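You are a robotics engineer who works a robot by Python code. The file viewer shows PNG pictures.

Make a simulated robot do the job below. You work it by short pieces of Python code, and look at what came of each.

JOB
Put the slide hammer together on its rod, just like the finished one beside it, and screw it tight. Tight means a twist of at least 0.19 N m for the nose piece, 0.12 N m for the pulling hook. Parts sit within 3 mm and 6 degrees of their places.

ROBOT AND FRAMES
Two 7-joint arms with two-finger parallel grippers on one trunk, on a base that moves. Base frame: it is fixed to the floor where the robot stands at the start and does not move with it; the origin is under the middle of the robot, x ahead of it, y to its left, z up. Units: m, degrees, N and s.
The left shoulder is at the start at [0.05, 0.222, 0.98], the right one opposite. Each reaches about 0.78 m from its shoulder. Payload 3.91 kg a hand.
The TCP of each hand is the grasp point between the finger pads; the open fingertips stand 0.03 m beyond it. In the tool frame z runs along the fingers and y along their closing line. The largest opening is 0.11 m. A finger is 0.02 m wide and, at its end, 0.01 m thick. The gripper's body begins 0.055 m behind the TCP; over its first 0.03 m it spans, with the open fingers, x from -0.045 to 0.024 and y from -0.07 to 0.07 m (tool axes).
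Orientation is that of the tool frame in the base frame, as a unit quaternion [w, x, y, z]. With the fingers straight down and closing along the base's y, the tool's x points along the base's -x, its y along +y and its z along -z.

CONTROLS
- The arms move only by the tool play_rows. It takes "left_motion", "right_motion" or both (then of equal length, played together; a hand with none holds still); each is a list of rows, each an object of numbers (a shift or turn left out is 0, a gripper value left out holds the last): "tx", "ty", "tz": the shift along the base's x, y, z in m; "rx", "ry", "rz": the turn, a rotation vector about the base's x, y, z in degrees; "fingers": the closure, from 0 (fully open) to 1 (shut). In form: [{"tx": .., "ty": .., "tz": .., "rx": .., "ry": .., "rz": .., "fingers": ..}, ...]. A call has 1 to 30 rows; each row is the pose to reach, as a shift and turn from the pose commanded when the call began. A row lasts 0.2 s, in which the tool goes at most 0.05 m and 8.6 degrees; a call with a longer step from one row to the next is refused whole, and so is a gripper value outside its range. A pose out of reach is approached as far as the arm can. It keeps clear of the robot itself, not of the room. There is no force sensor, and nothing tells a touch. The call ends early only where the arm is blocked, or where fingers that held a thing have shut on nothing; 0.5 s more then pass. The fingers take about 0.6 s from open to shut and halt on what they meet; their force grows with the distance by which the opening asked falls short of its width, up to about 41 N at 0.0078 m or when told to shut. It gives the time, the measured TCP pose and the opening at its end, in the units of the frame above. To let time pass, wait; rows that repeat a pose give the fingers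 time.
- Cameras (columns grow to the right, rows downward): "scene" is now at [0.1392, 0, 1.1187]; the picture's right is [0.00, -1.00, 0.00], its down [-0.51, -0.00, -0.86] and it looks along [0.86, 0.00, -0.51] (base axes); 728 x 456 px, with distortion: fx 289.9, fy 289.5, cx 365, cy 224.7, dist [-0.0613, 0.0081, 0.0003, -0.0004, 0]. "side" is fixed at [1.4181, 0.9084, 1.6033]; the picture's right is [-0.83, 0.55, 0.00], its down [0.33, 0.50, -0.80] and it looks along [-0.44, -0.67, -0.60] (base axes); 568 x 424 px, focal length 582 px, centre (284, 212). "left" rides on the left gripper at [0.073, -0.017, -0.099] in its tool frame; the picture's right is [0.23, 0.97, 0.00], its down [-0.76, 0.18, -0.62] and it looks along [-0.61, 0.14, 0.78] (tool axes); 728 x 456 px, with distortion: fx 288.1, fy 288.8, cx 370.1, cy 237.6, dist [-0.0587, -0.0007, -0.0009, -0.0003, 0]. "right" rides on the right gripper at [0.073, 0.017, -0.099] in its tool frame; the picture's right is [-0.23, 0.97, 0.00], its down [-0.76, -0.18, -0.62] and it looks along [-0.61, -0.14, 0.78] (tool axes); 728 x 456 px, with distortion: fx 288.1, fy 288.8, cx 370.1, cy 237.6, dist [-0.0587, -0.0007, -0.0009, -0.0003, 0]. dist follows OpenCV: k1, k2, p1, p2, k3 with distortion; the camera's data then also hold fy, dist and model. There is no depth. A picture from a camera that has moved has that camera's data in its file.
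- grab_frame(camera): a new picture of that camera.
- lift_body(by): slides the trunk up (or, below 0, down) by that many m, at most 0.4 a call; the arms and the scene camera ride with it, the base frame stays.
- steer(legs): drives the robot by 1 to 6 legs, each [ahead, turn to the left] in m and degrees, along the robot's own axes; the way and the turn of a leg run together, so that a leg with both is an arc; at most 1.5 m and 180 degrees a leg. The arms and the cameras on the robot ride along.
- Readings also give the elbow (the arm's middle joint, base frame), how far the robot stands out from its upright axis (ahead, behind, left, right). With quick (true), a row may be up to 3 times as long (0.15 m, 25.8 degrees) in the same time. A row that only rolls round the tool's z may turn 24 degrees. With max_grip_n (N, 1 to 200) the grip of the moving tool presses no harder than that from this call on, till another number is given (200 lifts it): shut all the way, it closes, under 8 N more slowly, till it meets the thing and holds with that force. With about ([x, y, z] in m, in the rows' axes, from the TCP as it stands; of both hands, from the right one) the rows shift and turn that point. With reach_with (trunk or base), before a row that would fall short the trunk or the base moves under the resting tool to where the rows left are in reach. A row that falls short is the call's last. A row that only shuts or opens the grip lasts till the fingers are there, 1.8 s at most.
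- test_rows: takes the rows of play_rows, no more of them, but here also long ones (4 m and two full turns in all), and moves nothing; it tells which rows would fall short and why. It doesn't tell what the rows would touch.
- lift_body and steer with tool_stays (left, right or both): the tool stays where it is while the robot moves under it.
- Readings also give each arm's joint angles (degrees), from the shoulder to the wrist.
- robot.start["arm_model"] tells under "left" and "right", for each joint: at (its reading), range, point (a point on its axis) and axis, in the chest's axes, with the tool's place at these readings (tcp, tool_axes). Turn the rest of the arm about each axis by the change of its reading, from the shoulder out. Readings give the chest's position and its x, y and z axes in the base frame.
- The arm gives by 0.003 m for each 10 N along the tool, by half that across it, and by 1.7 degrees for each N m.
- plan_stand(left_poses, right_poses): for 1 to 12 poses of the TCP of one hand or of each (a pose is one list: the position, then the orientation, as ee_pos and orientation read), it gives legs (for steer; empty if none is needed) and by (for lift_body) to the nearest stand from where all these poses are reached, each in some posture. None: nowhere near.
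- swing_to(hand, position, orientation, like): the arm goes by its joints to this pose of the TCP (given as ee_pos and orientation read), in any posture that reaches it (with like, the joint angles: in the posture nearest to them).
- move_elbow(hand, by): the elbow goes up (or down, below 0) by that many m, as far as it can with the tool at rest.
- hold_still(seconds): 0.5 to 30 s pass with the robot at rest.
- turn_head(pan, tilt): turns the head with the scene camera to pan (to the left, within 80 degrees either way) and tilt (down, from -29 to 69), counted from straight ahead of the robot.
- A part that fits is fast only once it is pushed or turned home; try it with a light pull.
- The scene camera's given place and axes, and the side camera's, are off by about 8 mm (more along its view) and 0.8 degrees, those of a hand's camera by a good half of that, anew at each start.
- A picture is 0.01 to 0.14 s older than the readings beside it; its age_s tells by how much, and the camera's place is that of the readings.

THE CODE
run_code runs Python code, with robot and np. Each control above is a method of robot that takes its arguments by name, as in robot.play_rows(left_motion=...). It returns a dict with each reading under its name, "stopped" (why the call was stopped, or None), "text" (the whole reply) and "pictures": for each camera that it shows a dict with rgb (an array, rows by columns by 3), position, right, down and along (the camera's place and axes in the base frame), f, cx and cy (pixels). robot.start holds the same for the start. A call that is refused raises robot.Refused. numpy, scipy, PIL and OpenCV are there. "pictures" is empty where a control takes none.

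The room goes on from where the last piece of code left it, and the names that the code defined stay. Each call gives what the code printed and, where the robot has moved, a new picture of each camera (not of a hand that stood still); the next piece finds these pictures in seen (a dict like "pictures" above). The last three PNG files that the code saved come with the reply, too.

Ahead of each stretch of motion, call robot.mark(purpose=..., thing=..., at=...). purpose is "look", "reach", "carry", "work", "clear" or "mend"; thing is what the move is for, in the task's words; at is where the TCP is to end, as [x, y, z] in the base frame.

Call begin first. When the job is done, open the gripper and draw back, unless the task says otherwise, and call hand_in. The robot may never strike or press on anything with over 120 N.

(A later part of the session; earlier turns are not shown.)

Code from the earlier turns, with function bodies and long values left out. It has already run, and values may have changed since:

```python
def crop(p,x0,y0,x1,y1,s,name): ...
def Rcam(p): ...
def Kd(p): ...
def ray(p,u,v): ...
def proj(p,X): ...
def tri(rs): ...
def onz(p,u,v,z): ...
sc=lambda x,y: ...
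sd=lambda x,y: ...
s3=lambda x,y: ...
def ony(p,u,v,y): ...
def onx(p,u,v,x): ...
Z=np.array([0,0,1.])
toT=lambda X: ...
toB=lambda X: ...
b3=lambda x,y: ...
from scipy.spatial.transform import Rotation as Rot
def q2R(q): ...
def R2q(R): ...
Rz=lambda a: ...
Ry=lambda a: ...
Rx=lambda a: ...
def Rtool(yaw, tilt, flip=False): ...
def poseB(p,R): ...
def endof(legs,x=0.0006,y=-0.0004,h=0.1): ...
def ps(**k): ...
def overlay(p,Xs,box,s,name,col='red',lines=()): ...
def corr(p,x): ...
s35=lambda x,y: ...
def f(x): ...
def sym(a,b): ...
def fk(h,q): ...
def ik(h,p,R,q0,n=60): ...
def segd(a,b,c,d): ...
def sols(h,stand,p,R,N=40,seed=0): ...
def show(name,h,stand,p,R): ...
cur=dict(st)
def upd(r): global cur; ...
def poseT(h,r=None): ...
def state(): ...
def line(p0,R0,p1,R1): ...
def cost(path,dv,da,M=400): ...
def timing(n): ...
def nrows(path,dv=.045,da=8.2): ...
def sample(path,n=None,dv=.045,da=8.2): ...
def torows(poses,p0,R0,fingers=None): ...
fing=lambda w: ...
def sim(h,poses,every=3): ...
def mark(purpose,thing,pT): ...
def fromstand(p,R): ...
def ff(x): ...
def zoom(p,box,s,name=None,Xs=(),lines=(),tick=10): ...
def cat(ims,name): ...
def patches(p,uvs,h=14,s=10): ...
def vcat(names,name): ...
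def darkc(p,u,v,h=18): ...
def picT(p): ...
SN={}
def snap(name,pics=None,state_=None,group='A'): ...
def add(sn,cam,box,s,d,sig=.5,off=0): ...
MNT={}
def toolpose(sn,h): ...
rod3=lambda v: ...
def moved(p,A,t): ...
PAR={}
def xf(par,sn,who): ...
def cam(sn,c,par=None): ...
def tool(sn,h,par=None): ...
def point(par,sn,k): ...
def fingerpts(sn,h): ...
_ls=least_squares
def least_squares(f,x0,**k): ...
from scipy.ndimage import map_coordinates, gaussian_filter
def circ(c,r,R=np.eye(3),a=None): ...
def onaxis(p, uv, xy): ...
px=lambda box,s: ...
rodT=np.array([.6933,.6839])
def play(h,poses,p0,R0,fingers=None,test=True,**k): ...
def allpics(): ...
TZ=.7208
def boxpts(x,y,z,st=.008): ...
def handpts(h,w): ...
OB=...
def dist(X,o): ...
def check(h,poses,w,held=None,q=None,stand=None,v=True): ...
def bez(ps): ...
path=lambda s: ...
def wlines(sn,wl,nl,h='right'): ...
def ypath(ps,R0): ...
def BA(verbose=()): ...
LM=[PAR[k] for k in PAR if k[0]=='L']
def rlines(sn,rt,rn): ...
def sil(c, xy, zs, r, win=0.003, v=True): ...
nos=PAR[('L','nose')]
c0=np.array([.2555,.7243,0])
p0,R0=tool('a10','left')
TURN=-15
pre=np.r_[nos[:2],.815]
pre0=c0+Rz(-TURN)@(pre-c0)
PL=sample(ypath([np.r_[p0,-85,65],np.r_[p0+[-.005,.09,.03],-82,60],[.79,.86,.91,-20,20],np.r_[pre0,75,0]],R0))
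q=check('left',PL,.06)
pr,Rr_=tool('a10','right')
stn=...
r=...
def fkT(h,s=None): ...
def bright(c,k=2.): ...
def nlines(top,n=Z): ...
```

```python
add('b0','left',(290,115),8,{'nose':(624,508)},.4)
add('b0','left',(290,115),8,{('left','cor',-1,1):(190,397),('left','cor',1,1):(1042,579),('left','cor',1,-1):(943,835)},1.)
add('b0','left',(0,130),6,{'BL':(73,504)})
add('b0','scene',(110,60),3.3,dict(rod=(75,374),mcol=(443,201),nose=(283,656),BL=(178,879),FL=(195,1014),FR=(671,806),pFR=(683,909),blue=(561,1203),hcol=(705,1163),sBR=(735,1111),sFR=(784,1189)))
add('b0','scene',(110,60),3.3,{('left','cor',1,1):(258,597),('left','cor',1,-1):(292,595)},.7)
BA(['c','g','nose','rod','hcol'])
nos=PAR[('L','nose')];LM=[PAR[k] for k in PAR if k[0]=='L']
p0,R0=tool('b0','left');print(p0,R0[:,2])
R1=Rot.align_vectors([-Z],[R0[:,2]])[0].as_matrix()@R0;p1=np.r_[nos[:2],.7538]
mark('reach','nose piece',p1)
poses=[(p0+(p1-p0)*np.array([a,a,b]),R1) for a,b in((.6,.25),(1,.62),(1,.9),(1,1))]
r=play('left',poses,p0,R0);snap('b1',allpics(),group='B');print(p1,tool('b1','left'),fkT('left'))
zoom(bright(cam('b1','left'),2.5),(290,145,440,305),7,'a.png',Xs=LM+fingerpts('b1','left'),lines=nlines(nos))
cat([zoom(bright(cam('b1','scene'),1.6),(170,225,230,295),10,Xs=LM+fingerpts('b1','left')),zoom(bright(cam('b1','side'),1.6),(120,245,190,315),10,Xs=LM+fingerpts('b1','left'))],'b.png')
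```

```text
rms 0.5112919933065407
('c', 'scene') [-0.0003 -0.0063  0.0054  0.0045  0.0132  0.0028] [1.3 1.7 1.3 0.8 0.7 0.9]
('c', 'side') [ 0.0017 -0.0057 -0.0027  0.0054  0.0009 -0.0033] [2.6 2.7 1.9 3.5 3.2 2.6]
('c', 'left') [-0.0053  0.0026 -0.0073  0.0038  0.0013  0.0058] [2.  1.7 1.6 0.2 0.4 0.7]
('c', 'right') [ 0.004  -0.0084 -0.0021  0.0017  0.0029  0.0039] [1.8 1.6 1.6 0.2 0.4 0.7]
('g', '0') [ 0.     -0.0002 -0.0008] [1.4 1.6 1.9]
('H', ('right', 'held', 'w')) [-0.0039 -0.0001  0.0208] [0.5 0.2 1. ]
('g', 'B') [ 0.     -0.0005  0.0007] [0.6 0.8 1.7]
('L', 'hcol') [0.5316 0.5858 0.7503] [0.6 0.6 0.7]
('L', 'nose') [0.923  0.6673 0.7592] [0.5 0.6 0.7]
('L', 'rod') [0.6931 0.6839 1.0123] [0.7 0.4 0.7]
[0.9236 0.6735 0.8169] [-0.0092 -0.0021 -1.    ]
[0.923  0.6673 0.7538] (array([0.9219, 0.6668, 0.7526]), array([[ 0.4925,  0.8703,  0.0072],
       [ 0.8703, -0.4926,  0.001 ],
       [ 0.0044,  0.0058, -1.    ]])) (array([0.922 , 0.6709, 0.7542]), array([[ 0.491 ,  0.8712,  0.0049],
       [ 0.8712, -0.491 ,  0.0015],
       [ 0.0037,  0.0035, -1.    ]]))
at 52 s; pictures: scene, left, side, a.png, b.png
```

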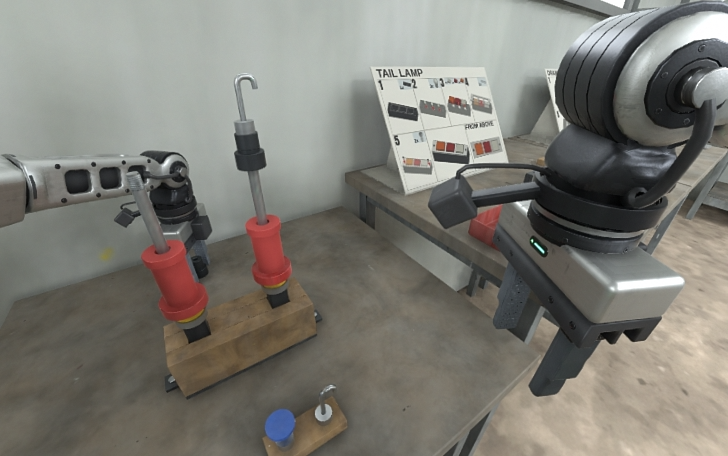

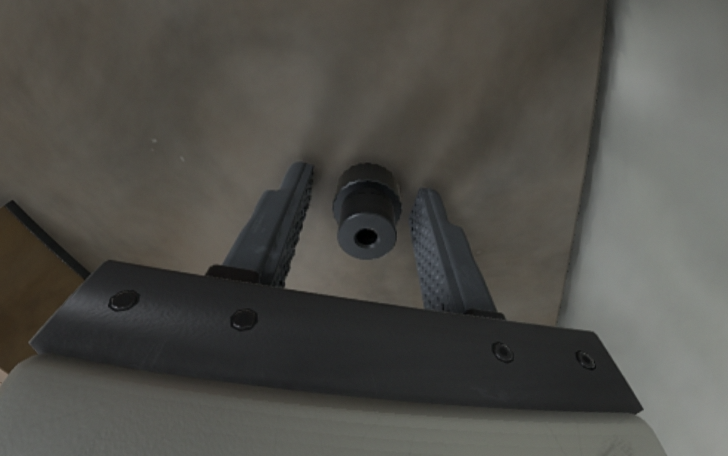

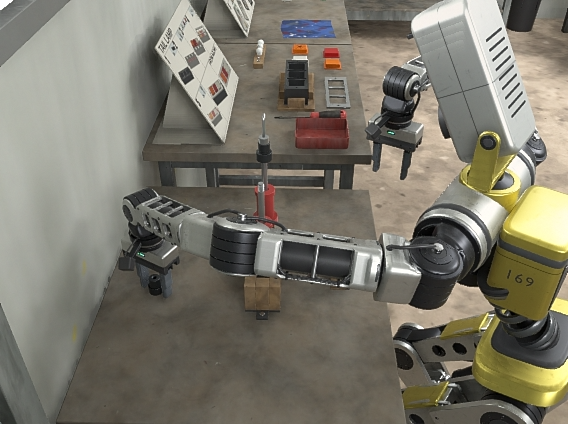

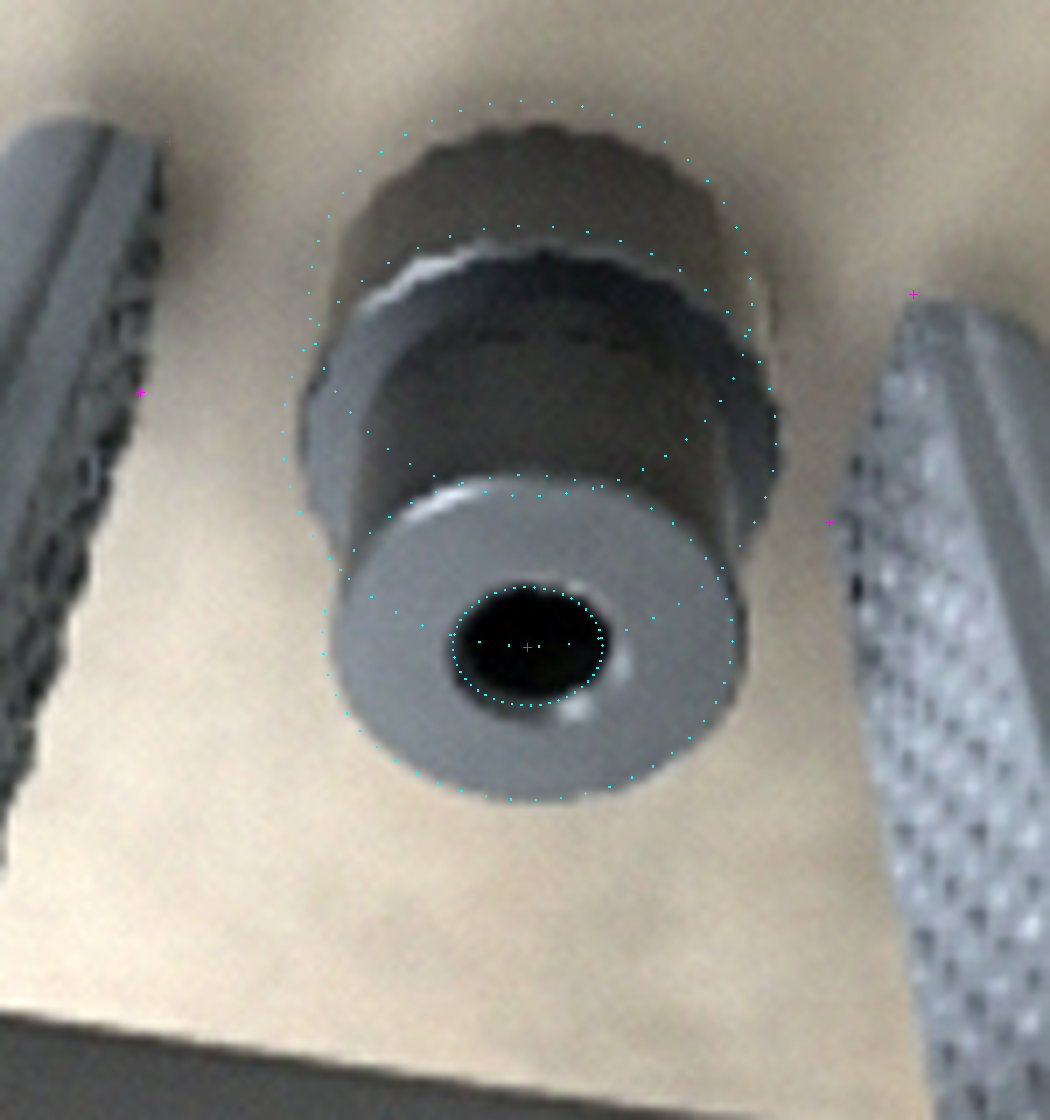

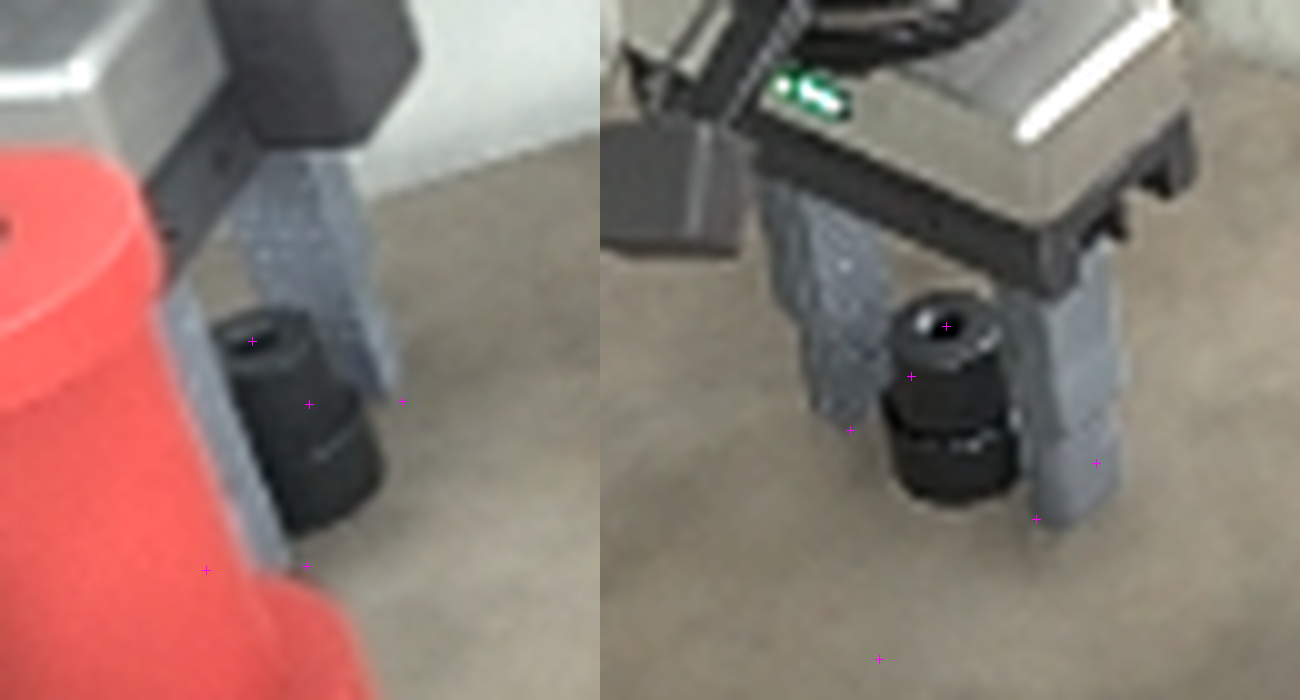

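```python
modT=np.array([.6918,.5742])
for s,cn in(('a0','scene'),('b0','scene'),('a3','right')):
    c=cam(s,cn);print(s);sil(c,modT,[(1.02,1.032)],.0114,.002);sil(c,modT,[(1.0,1.012)],.0157,.002);sil(c,modT,[(1.037,1.045)],.0096,.002);sil(c,modT,[(.95,.98)],.006,.002)
def toolcam(h):
    c=dict(SN['a0']['p'][h]);c['position']=MNT[h][0];c['right'],c['down'],c['along']=MNT[h][1];return corr(c,PAR[('c',h)])
def edgepts(c,C,r,n,angs,win=4):
    Rn=Rot.align_vectors([n],[Z])[0].as_matrix() if n[2]>0 else np.eye(3)
    a=np.radians(np.array(angs,float));uv=proj(c,circ(C,r,Rn,a));t=proj(c,circ(C,r,Rn,a+.01))-uv;t/=np.linalg.norm(t,axis=1)[:,None];N=np.c_[t[:,1],-t[:,0]]
    im=gaussian_filter(c['rgb'].astype(float),(.6,.6,0));s=np.linspace(-win,win,int(win*20)+1);out=[]
    for p,nn in zip(uv,N):
        q=p+s[:,None]*nn;pr=np.array([map_coordinates(im[...,k],q.T[::-1],order=1) for k in range(3)])
        g=np.linalg.norm(gaussian_filter(pr,(0,5),order=(0,1),mode='nearest'),axis=0);out.append(q[g.argmax()])
    return np.array(out)
def fitcirc(c,E,z):
    X=np.array([onz(c,*e,z) for e in E])
    r=_ls(lambda x:(np.linalg.norm(X[:,:2]-x[:2],axis=1)-x[2])*1000,np.r_[X[:,:2].mean(0),.01],loss='soft_l1',f_scale=.15,x_scale=.001);return r.x
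tc=toolcam('left');tc['rgb']=SN['b1']['p']['left']['rgb'];g=px((290,145),7)
C=onz(tc,*g(538,650),-.006);E=edgepts(tc,C,.0115,Z,np.arange(0,360,10),2.5)
for z in(-.003,-.005,-.007):print('top',z,fitcirc(tc,E,z))
C2=C+[-.001,0,.02];E2=edgepts(tc,C2,.0156,Z,list(range(65,115,4))+list(range(-125,-75,4)),3)
for z in(.012,.014,.016):print('shoulder',z,fitcirc(tc,[g(*v) for v in((298,440),(782,445),(540,244),(365,305),(735,335))],z))
for z in(.031,.033,.035):print('bottom',z,fitcirc(tc,[g(*v) for v in((543,124),(340,245),(745,250),(420,157),(670,162))],z))
```

```text
a0
lat [0.31 0.95] [(1.026, -0.2, 11.7)]
lat [0.31 0.95] [(1.006, -0.25, 15.75)]
lat [0.31 0.95] [(1.041, -0.27, 9.53)]
lat [0.31 0.95] [(0.965, -0.23, 6.1)]
b0
lat [0.21 0.98] [(1.026, -0.12, 11.78)]
lat [0.21 0.98] [(1.006, -0.12, 15.68)]
lat [0.21 0.98] [(1.041, -0.17, 9.83)]
lat [0.21 0.98] [(0.965, -0.05, 5.98)]
a3
lat [0.64 0.77] [(1.026, -0.12, 11.82)]
lat [0.64 0.77] [(1.006, -0.08, 15.82)]
lat [0.64 0.77] [(1.041, -0.17, 9.5)]
lat [0.64 0.77] [(0.965, 0.03, 5.73)]
top -0.003 [-0.0017  0.0019  0.0122]
top -0.005 [-0.0001  0.0016  0.0119]
top -0.007 [0.0014 0.0013 0.0116]
shoulder 0.012 [0.0014 0.0012 0.0153]
shoulder 0.014 [0.0001 0.0014 0.0156]
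shoulder 0.016 [-0.0012  0.0017  0.0159]
bottom 0.031 [0.0005 0.0014 0.0154]
bottom 0.033 [-0.0006  0.0016  0.0156]
bottom 0.035 [-0.0017  0.0019  0.0159]
at 52 s; pictures: none, as the robot has not moved
```

```python
p0,R0=tool('b1','left')
R1=Rot.from_rotvec(.6*np.cross(R0[:,2],-Z)).as_matrix()@R0;p1=p0+.0014*R0[:,1]-.0002*R0[:,0]
r=play('left',[(p1,R1),(p1,R1)],p0,R0,[fing(.042),1],max_grip_n=20);snap('b2',allpics(),group='B');state()
tc['rgb']=SN['b2']['p']['left']['rgb']
def nl_tool(top,n=Z): return [circ(np.array(top)+z*n,r_) for z,r_ in((0,.01175),(0,.0042),(.0204,.01575),(.0385,.01575))]
zoom(bright(tc,2.5),(290,145,440,285),7,'a.png',lines=nl_tool([0,0,-.0053]))
```

```text
left T [0.9233 0.6681 0.7546] z [-0.0085 -0.0004 -1.    ] x [ 0.494   0.8694 -0.0045] open 0.0314 
   q [99.0, 33.0, -121.2, 50.4, -66.5, 75.5, 106.9] elbow [0.7183 0.8581 1.0087]
right T [0.4146 0.4411 0.9097] z [-0.0026 -0.0058 -1.    ] x [ 0.494   0.8694 -0.0063] open 0.0552 
   q [119.2, 47.4, -92.9, 130.9, -63.0, 91.5, -11.3] elbow [0.2114 0.2345 1.085 ]
base [0.2561 0.7251] -33.99999999999999 chest [0.255  0.7247 0.9797] t 53.7
at 54 s; pictures: scene, left, side, a.png
```

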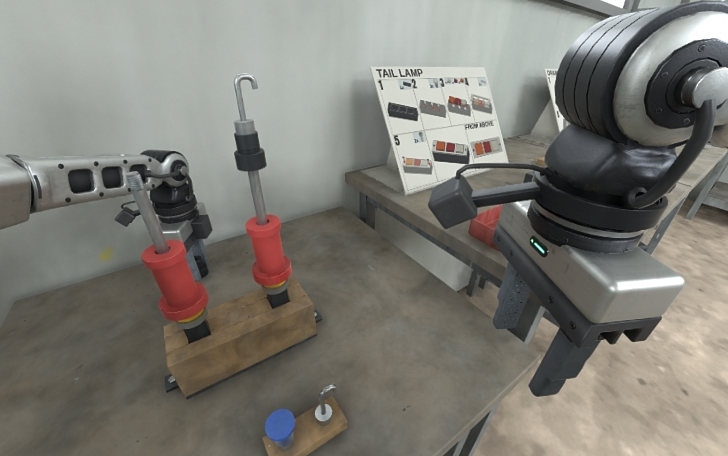

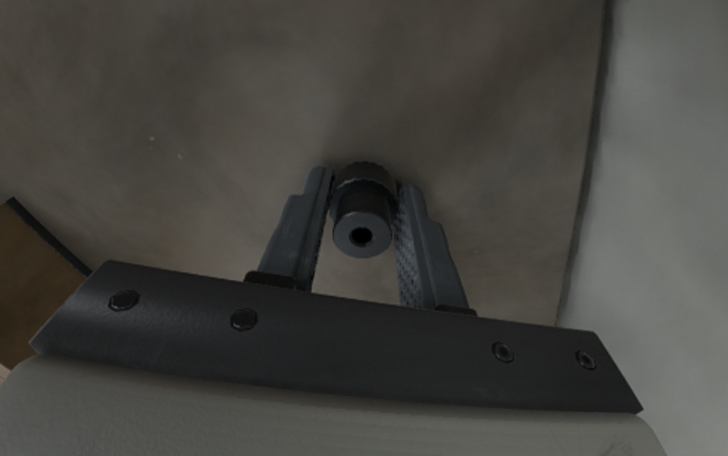

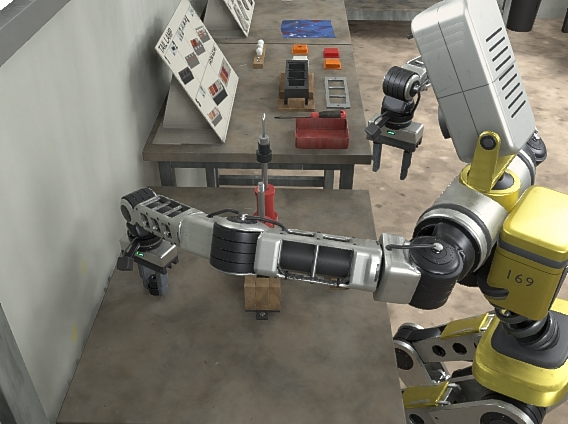

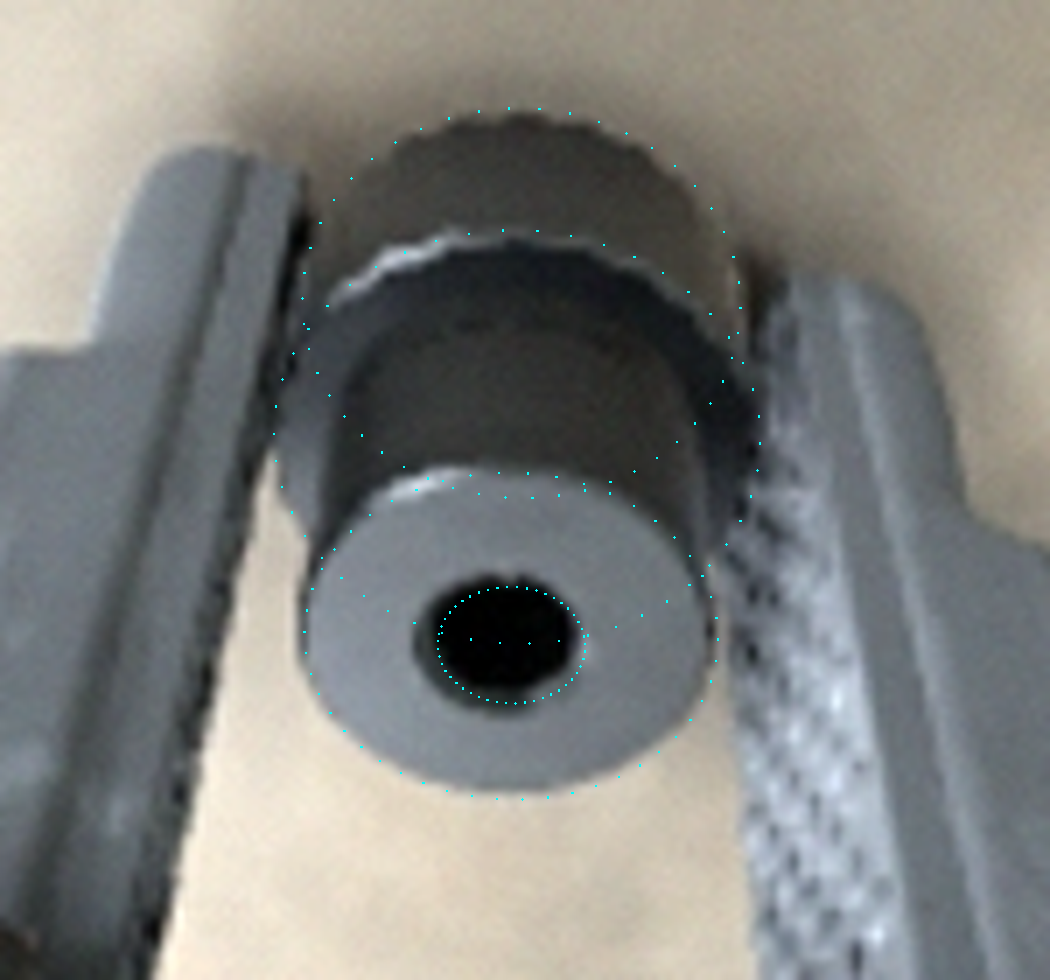

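```python
OB.pop('nose')
p0,R0=tool('b2','left');nb=np.array([0,0,.033])
held=np.vstack(nl_tool([0,0,-.0053]))
p1=np.r_[rodT,1.0122+.033+.010]
poses=sample(ypath([np.r_[p0,60.4,0],[.91,.67,.93,63,0],[.80,.68,1.075,69,0],np.r_[p1,74,0]],R0),dv=.043)
q=check('left',poses,.032,held)
check('left',[(np.r_[rodT,1.028],Rtool(74-a,0,True)) for a in range(0,331,10)],.045,q=q)
mark('carry','nose piece',np.r_[rodT,1.04])
r=play('left',poses,p0,R0);state();snap('b3',allpics(),group='B');print(p1,tool('b3','left')[0])
```

```text
12 rows; ik err 0.0 q end [ 145.   42. -114.   94.  -50.  103.  156.] min [ 101.   33. -121.   51.  -66.   77.  108.] max [ 145.   42. -114.   94.  -50.  106.  156.] elbow [0.64 0.96 1.17]
{('rod', 'hand'): (0.015, 10), ('rod', 'held'): (0.012, 10), ('table', 'hand'): (0.025, 0), ('table', 'held'): (0.022, 0)}
34 rows; ik err 0.0002 q end [ 119.   47.  -81.   99.  -64.  115. -162.] min [ 119.   44. -115.   99.  -64.  100. -162.] max [144.  47. -81.  99. -52. 115. 158.] elbow [0.69 0.94 1.09]
{('rod', 'hand'): (0.016, 0), ('mhook', 'hand'): (0.027, 19)}
left T [0.6928 0.6839 1.0574] z [ 0.0046  0.0065 -1.    ] x [0.2756 0.9612 0.0075] open 0.0314 
   q [146.3, 41.8, -114.6, 94.3, -49.3, 103.3, 156.3] elbow [0.6403 0.9563 1.1706]
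right T [0.4146 0.4411 0.9097] z [-0.0026 -0.0058 -1.    ] x [ 0.494   0.8694 -0.0063] open 0.0552 
   q [119.1, 47.4, -92.9, 130.9, -62.9, 91.5, -11.3] elbow [0.2114 0.2345 1.085 ]
base [0.2561 0.7251] -33.99999999999999 chest [0.255  0.7247 0.9797] t 56.6
[0.6933 0.6839 1.0552] [0.6923 0.6843 1.0571]
at 57 s; pictures: scene, left, side
```

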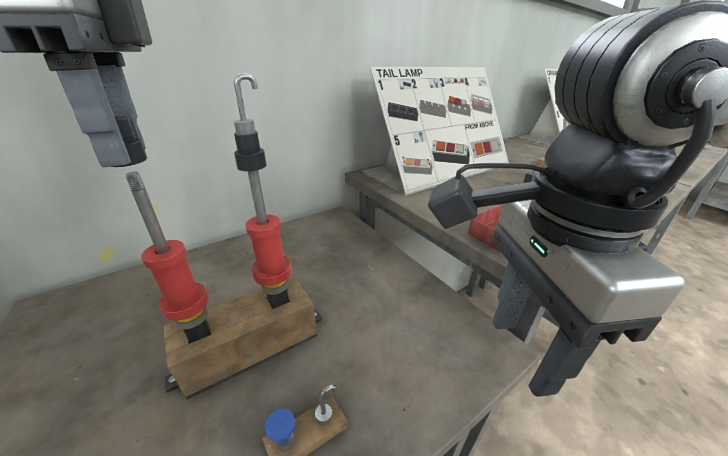

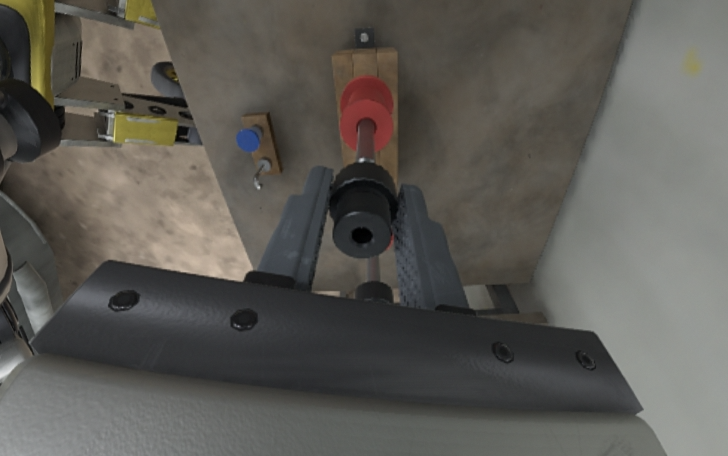

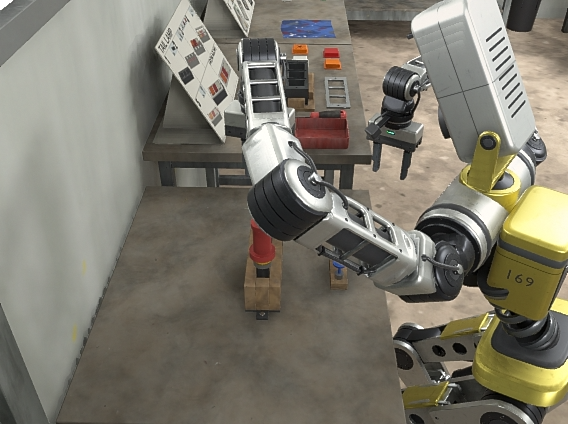

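```python
def ntool(sn,dz=0):
    p,R=tool(sn,'left');return [l@R.T+p for l in nl_tool([0,0,-.0053+dz])]
cl=cam('b3','left');cs=cam('b3','scene')
cat([zoom(bright(cl,1.6),(320,100,410,270),6,lines=ntool('b3')+[circ(np.r_[rodT,z],.006) for z in(.925,.996)]),zoom(bright(cs,1.6),(85,100,175,227),8,Xs=fingerpts('b3','left')+LM,lines=ntool('b3'))],'a.png')
sil(cl,rodT,[(.94,.96),(.96,.975),(.975,.99)],.006,.002);sil(cl,rodT,[(1.026,1.038)],.0157,.002);sil(cl,rodT,[(1.05,1.06)],.01175,.002)
sil(cs,rodT,[(.94,.96),(.96,.975),(.975,.99),(.998,1.008)],.006,.002)
```

```text
lat [ 1.   -0.08] [(0.95, -0.15, 5.22), (0.968, -0.35, 5.38), (0.982, 0.57, 5.13)]
lat [ 1.   -0.08] [(1.032, -1.1, 16.13)]
lat [ 1.   -0.08] [(1.055, -1.37, 12.05)]
lat [-0.12  0.99] [(0.95, 0.25, 5.85), (0.968, 0.2, 5.87), (0.982, 0.2, 5.87), (1.003, 0.05, 5.75)]
at 57 s; pictures: a.png
```

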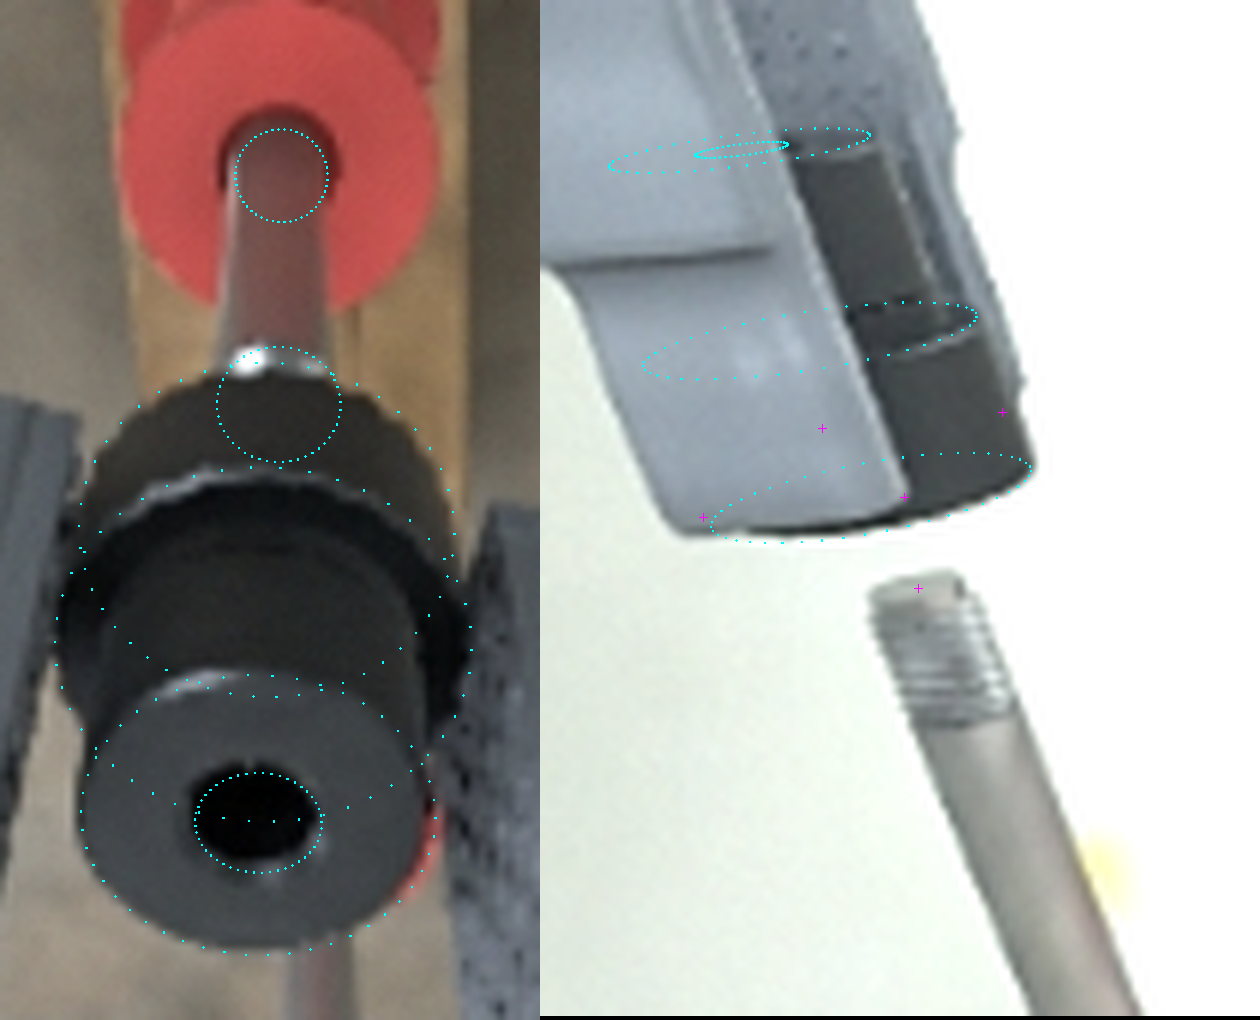

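```python
p0,R0=tool('b3','left')
R1=Rot.from_rotvec(np.cross([.004,.005,-1],-Z)).as_matrix()@R0
dxy=np.array([.0007,.0001,0])
poses=[(p0+dxy+[0,0,-z],R1) for z in(.005,.010,.0135,.0166)]
r=play('left',poses,p0,R0);state();snap('b4',allpics(),group='B');print(poses[-1][0],tool('b4','left')[0],fkT('left')[0],fkT('left',SN['b3']['s'])[0])
def look(sn,prev):
    cat([zoom(bright(cam(s,'scene'),1.3),(85,110,175,220),7,lines=ntool(s)) for s in(prev,sn)],'a.png')
    cat([zoom(bright(cam(s,'left'),1.6),(310,100,420,270),5,lines=ntool(s)) for s in(prev,sn)],'b.png')
look('b4','b3')
```

```text
left T [0.693  0.6836 1.0407] z [-0.0039 -0.0021 -1.    ] x [ 0.2738  0.9618 -0.0031] open 0.0314 
   q [145.0, 43.3, -115.1, 96.9, -50.4, 101.0, 156.9] elbow [0.6424 0.9619 1.1641]
right T [0.4145 0.4412 0.9097] z [-0.0026 -0.0058 -1.    ] x [ 0.494   0.8694 -0.0063] open 0.0552 
   q [119.2, 47.4, -92.9, 130.9, -63.0, 91.5, -11.3] elbow [0.2114 0.2345 1.085 ]
base [0.2561 0.7251] -33.99999999999999 chest [0.255  0.7247 0.9797] t 57.6
[0.693  0.6844 1.0405] [0.6946 0.684  1.0402] [0.6941 0.6861 1.0404] [0.6922 0.6861 1.0579]
at 58 s; pictures: scene, left, side, a.png, b.png
```

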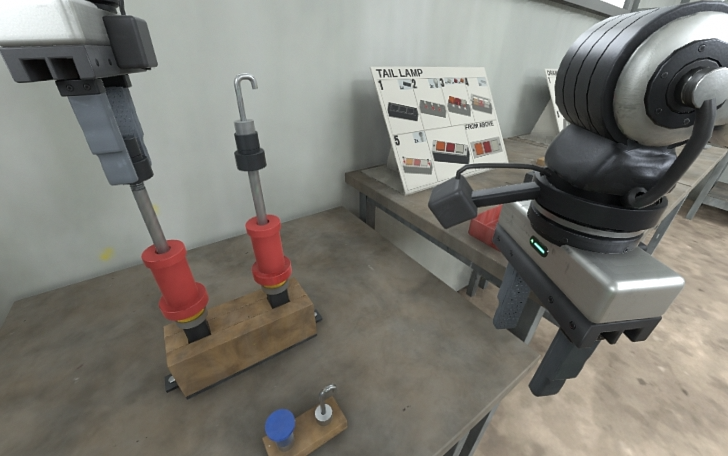

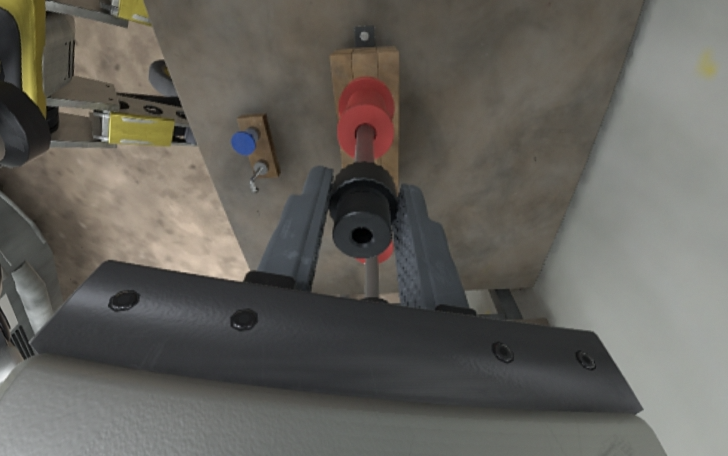

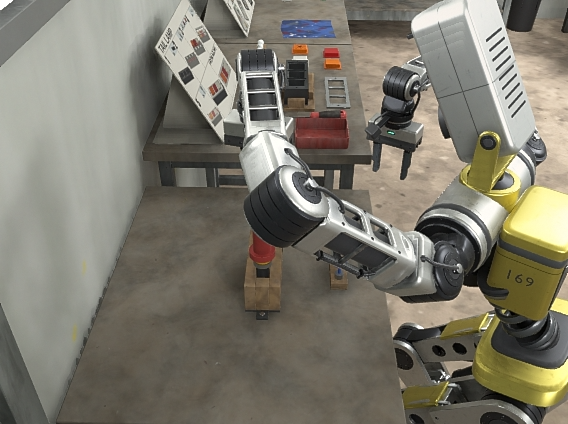

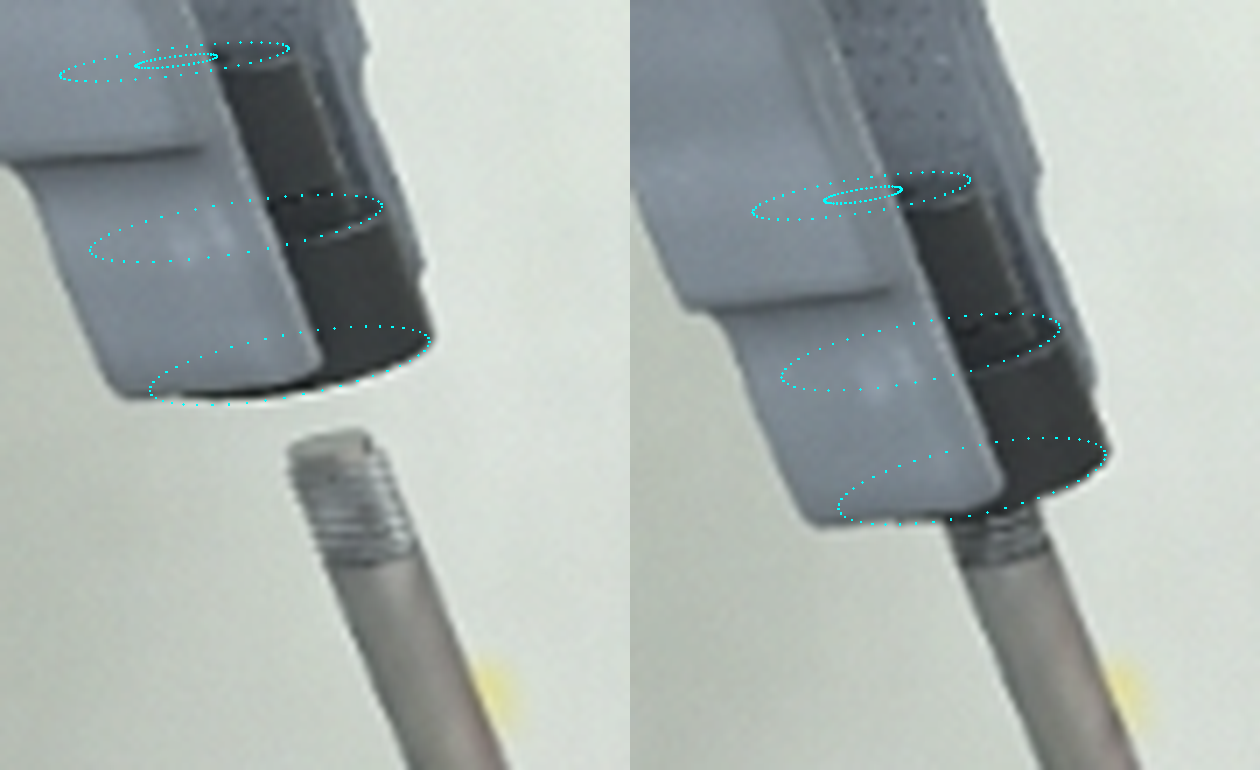

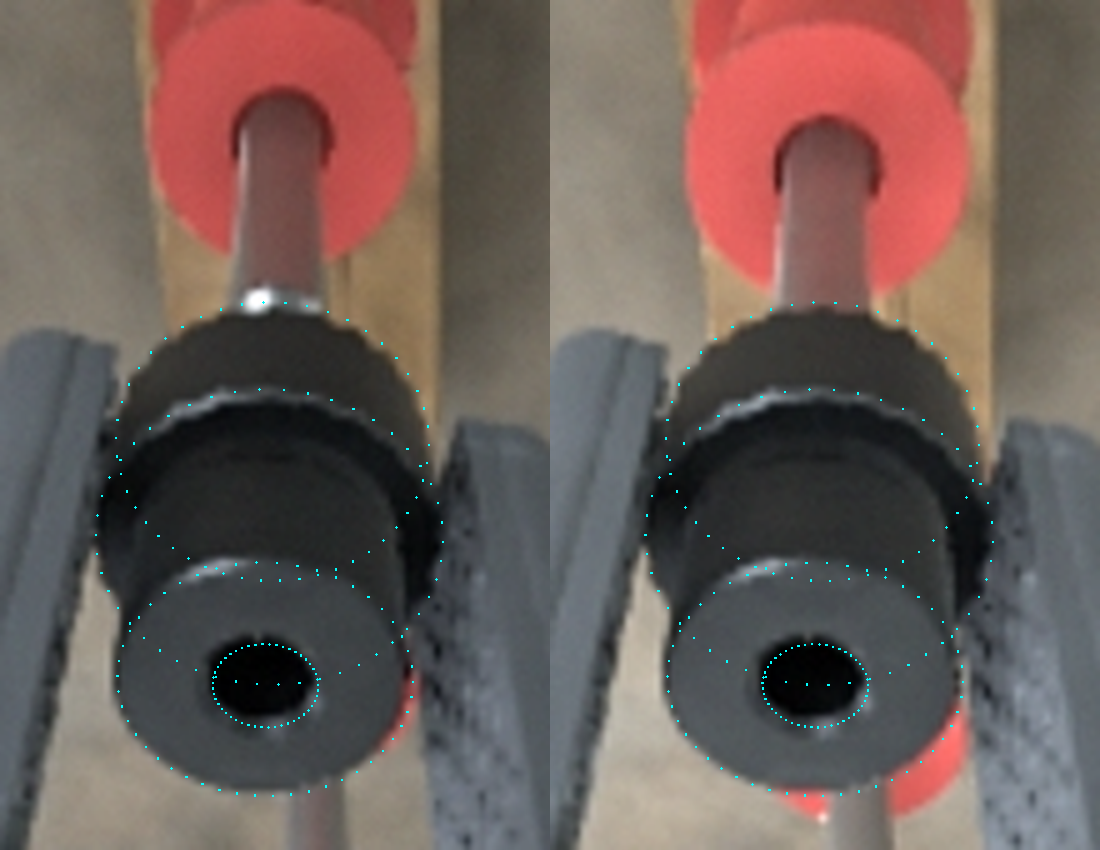

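```python
ZC=1.0405-.004
upd(robot.play_rows(left_motion=[{'tz':-.002},{'tz':-.004}]));snap('b5',allpics(),group='B')
print(ZC,tool('b5','left')[0],poseT('left')[0],fkT('left')[0],cur['left_joint angles'])
def edgez(c,xy,r,z0,angs,win=.003):
    # height of a horizontal rim; angs measured from the side facing the camera, + to the picture's right
    o=c['position'];a0=np.arctan2(*(o[:2]-xy)[::-1]);a=a0+np.radians(np.array(angs,float));zs=z0+np.linspace(-win,win,121);im=c['rgb'].astype(float)
    pr=np.array([[map_coordinates(im[...,k],proj(c,circ(np.r_[xy,z],r,a=a)).T[::-1],order=1).mean() for z in zs] for k in range(3)])
    g=np.linalg.norm(gaussian_filter(pr,(0,8),order=(0,1),mode='nearest'),axis=0);return round(float(zs[g.argmax()]),4)
for s in('b3','b4','b5'):print(s,edgez(cam(s,'scene'),rodT,.0155,tool(s,'left')[0][2]-.033,range(30,56,5)))
print('model',edgez(cam('b5','scene'),modT,.0155,.996,list(range(30,56,5))),edgez(cam('b5','scene'),modT,.0155,.996,list(range(-55,-29,5))))
look('b5','b4')
```

```text
1.0365 [0.6933 0.6839 1.0384] [0.6929 0.6838 1.0376] [0.6937 0.686  1.0374] [144.8, 43.5, -115.2, 97.4, -50.5, 100.6, 157.0]
b3 1.0238
b4 1.007
b5 1.004
model 0.9973 0.9975
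at 58 s; pictures: scene, left, side, a.png, b.png
```

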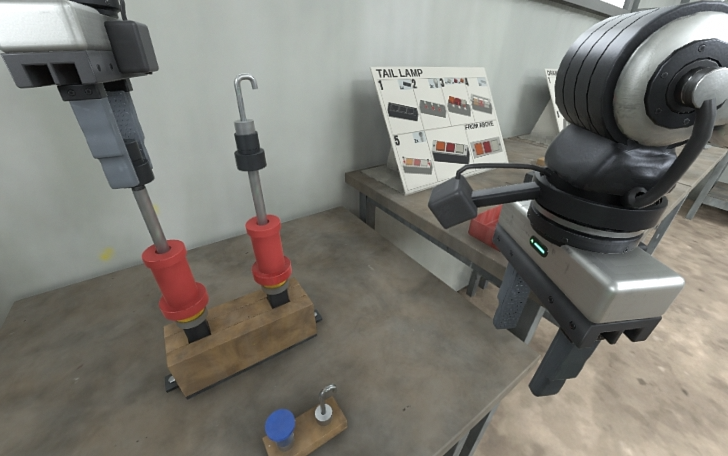

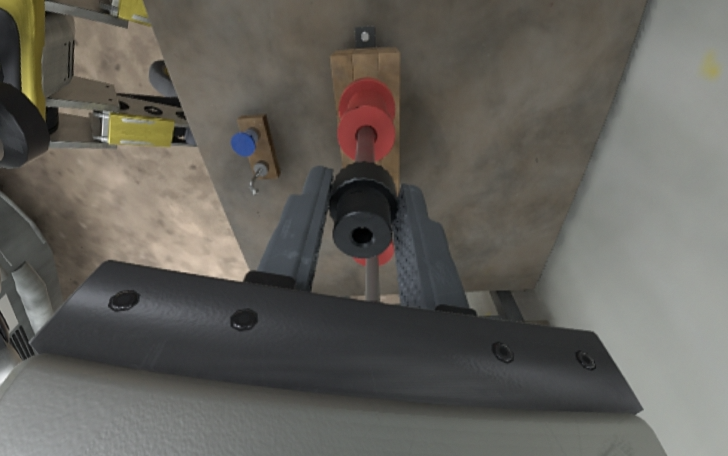

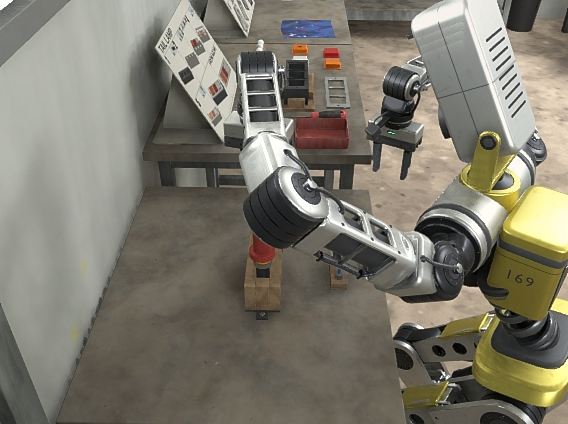

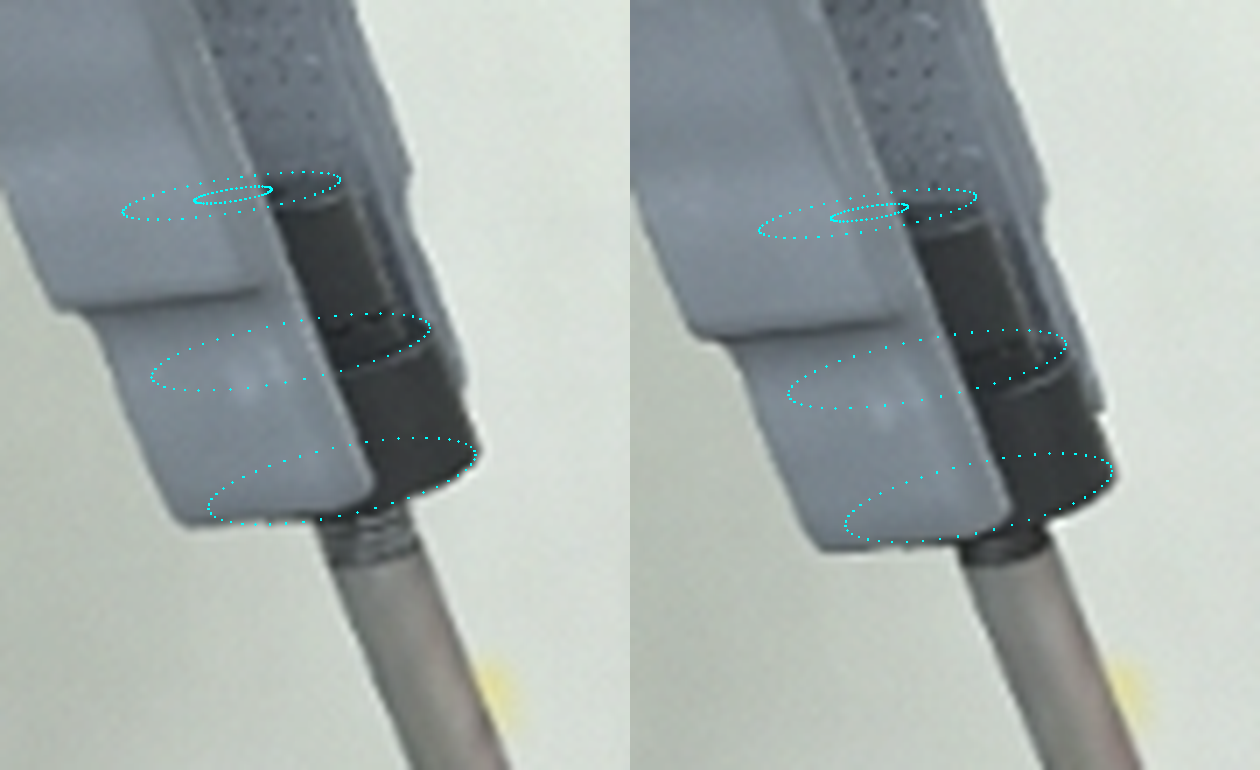

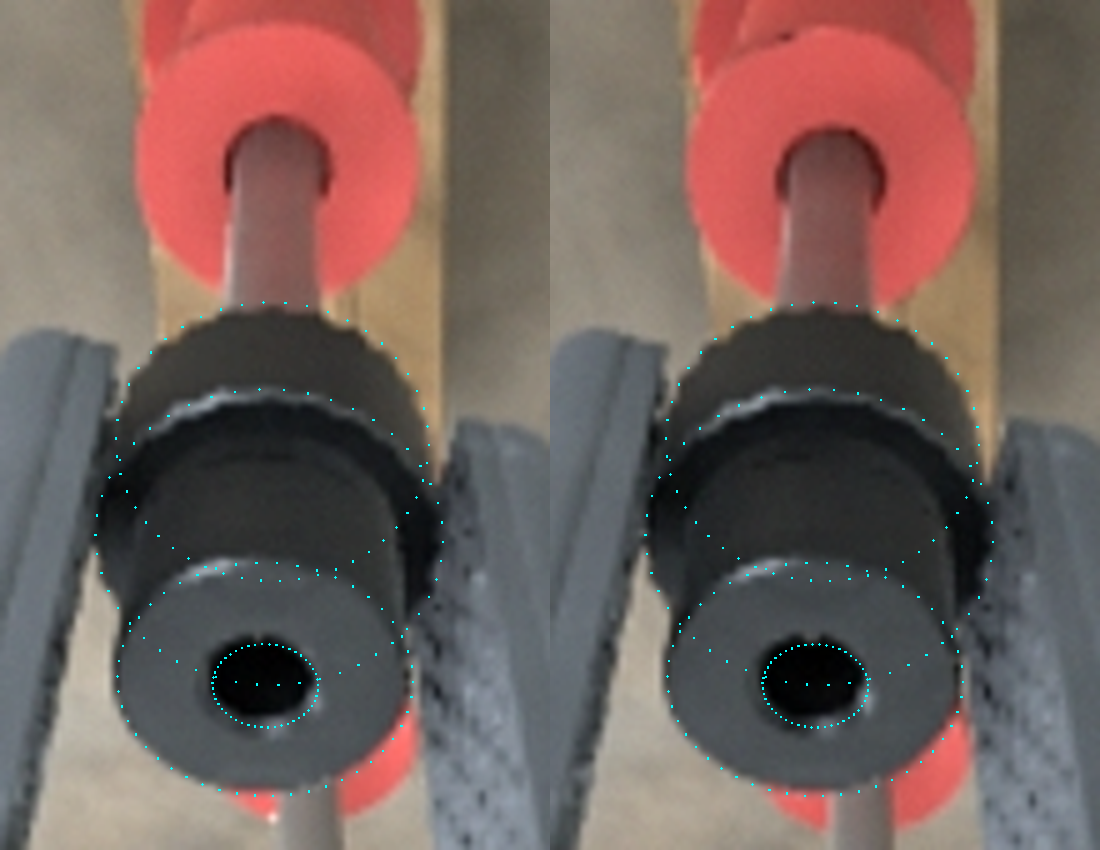

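```python
def rollrows(ang,dz=0,step=23.8):
    n=int(np.ceil(abs(ang)/step));return [{'rz':float(ang*(i+1)/n),'tz':float(dz*(i+1)/n)} for i in range(n)]
rows=rollrows(-320,-.0022)
print(robot.test_rows(left_motion=rows)['text'])
mark('work','nose piece',np.r_[rodT,1.031])
try:
    r=upd(robot.play_rows(left_motion=rows));ZC-=.0022
    snap('b6',allpics(),group='B');state();print(ZC,tool('b6','left')[0],fkT('left')[0]);look('b6','b5')
except robot.Refused as e: print('refused',e)
```

```text
every row is in reach
left T [0.6937 0.6835 1.0359] z [-0.0005 -0.0019 -1.    ] x [-0.4038  0.9148 -0.0015] open 0.0314 
   q [128.9, 46.5, -93.5, 97.7, -58.9, 110.1, -155.8] elbow [0.6792 0.951  1.116 ]
right T [0.4143 0.4411 0.9098] z [-0.0026 -0.0058 -1.    ] x [ 0.494   0.8694 -0.0063] open 0.0552 
   q [119.2, 47.4, -92.9, 130.8, -62.9, 91.5, -11.3] elbow [0.2146 0.2339 1.0807]
base [0.2561 0.7251] -33.99999999999999 chest [0.2547 0.7247 0.9796] t 61.5
1.0343 [0.694  0.6833 1.0347] [0.6937 0.686  1.0359]
at 61 s; pictures: scene, left, side, a.png, b.png
```

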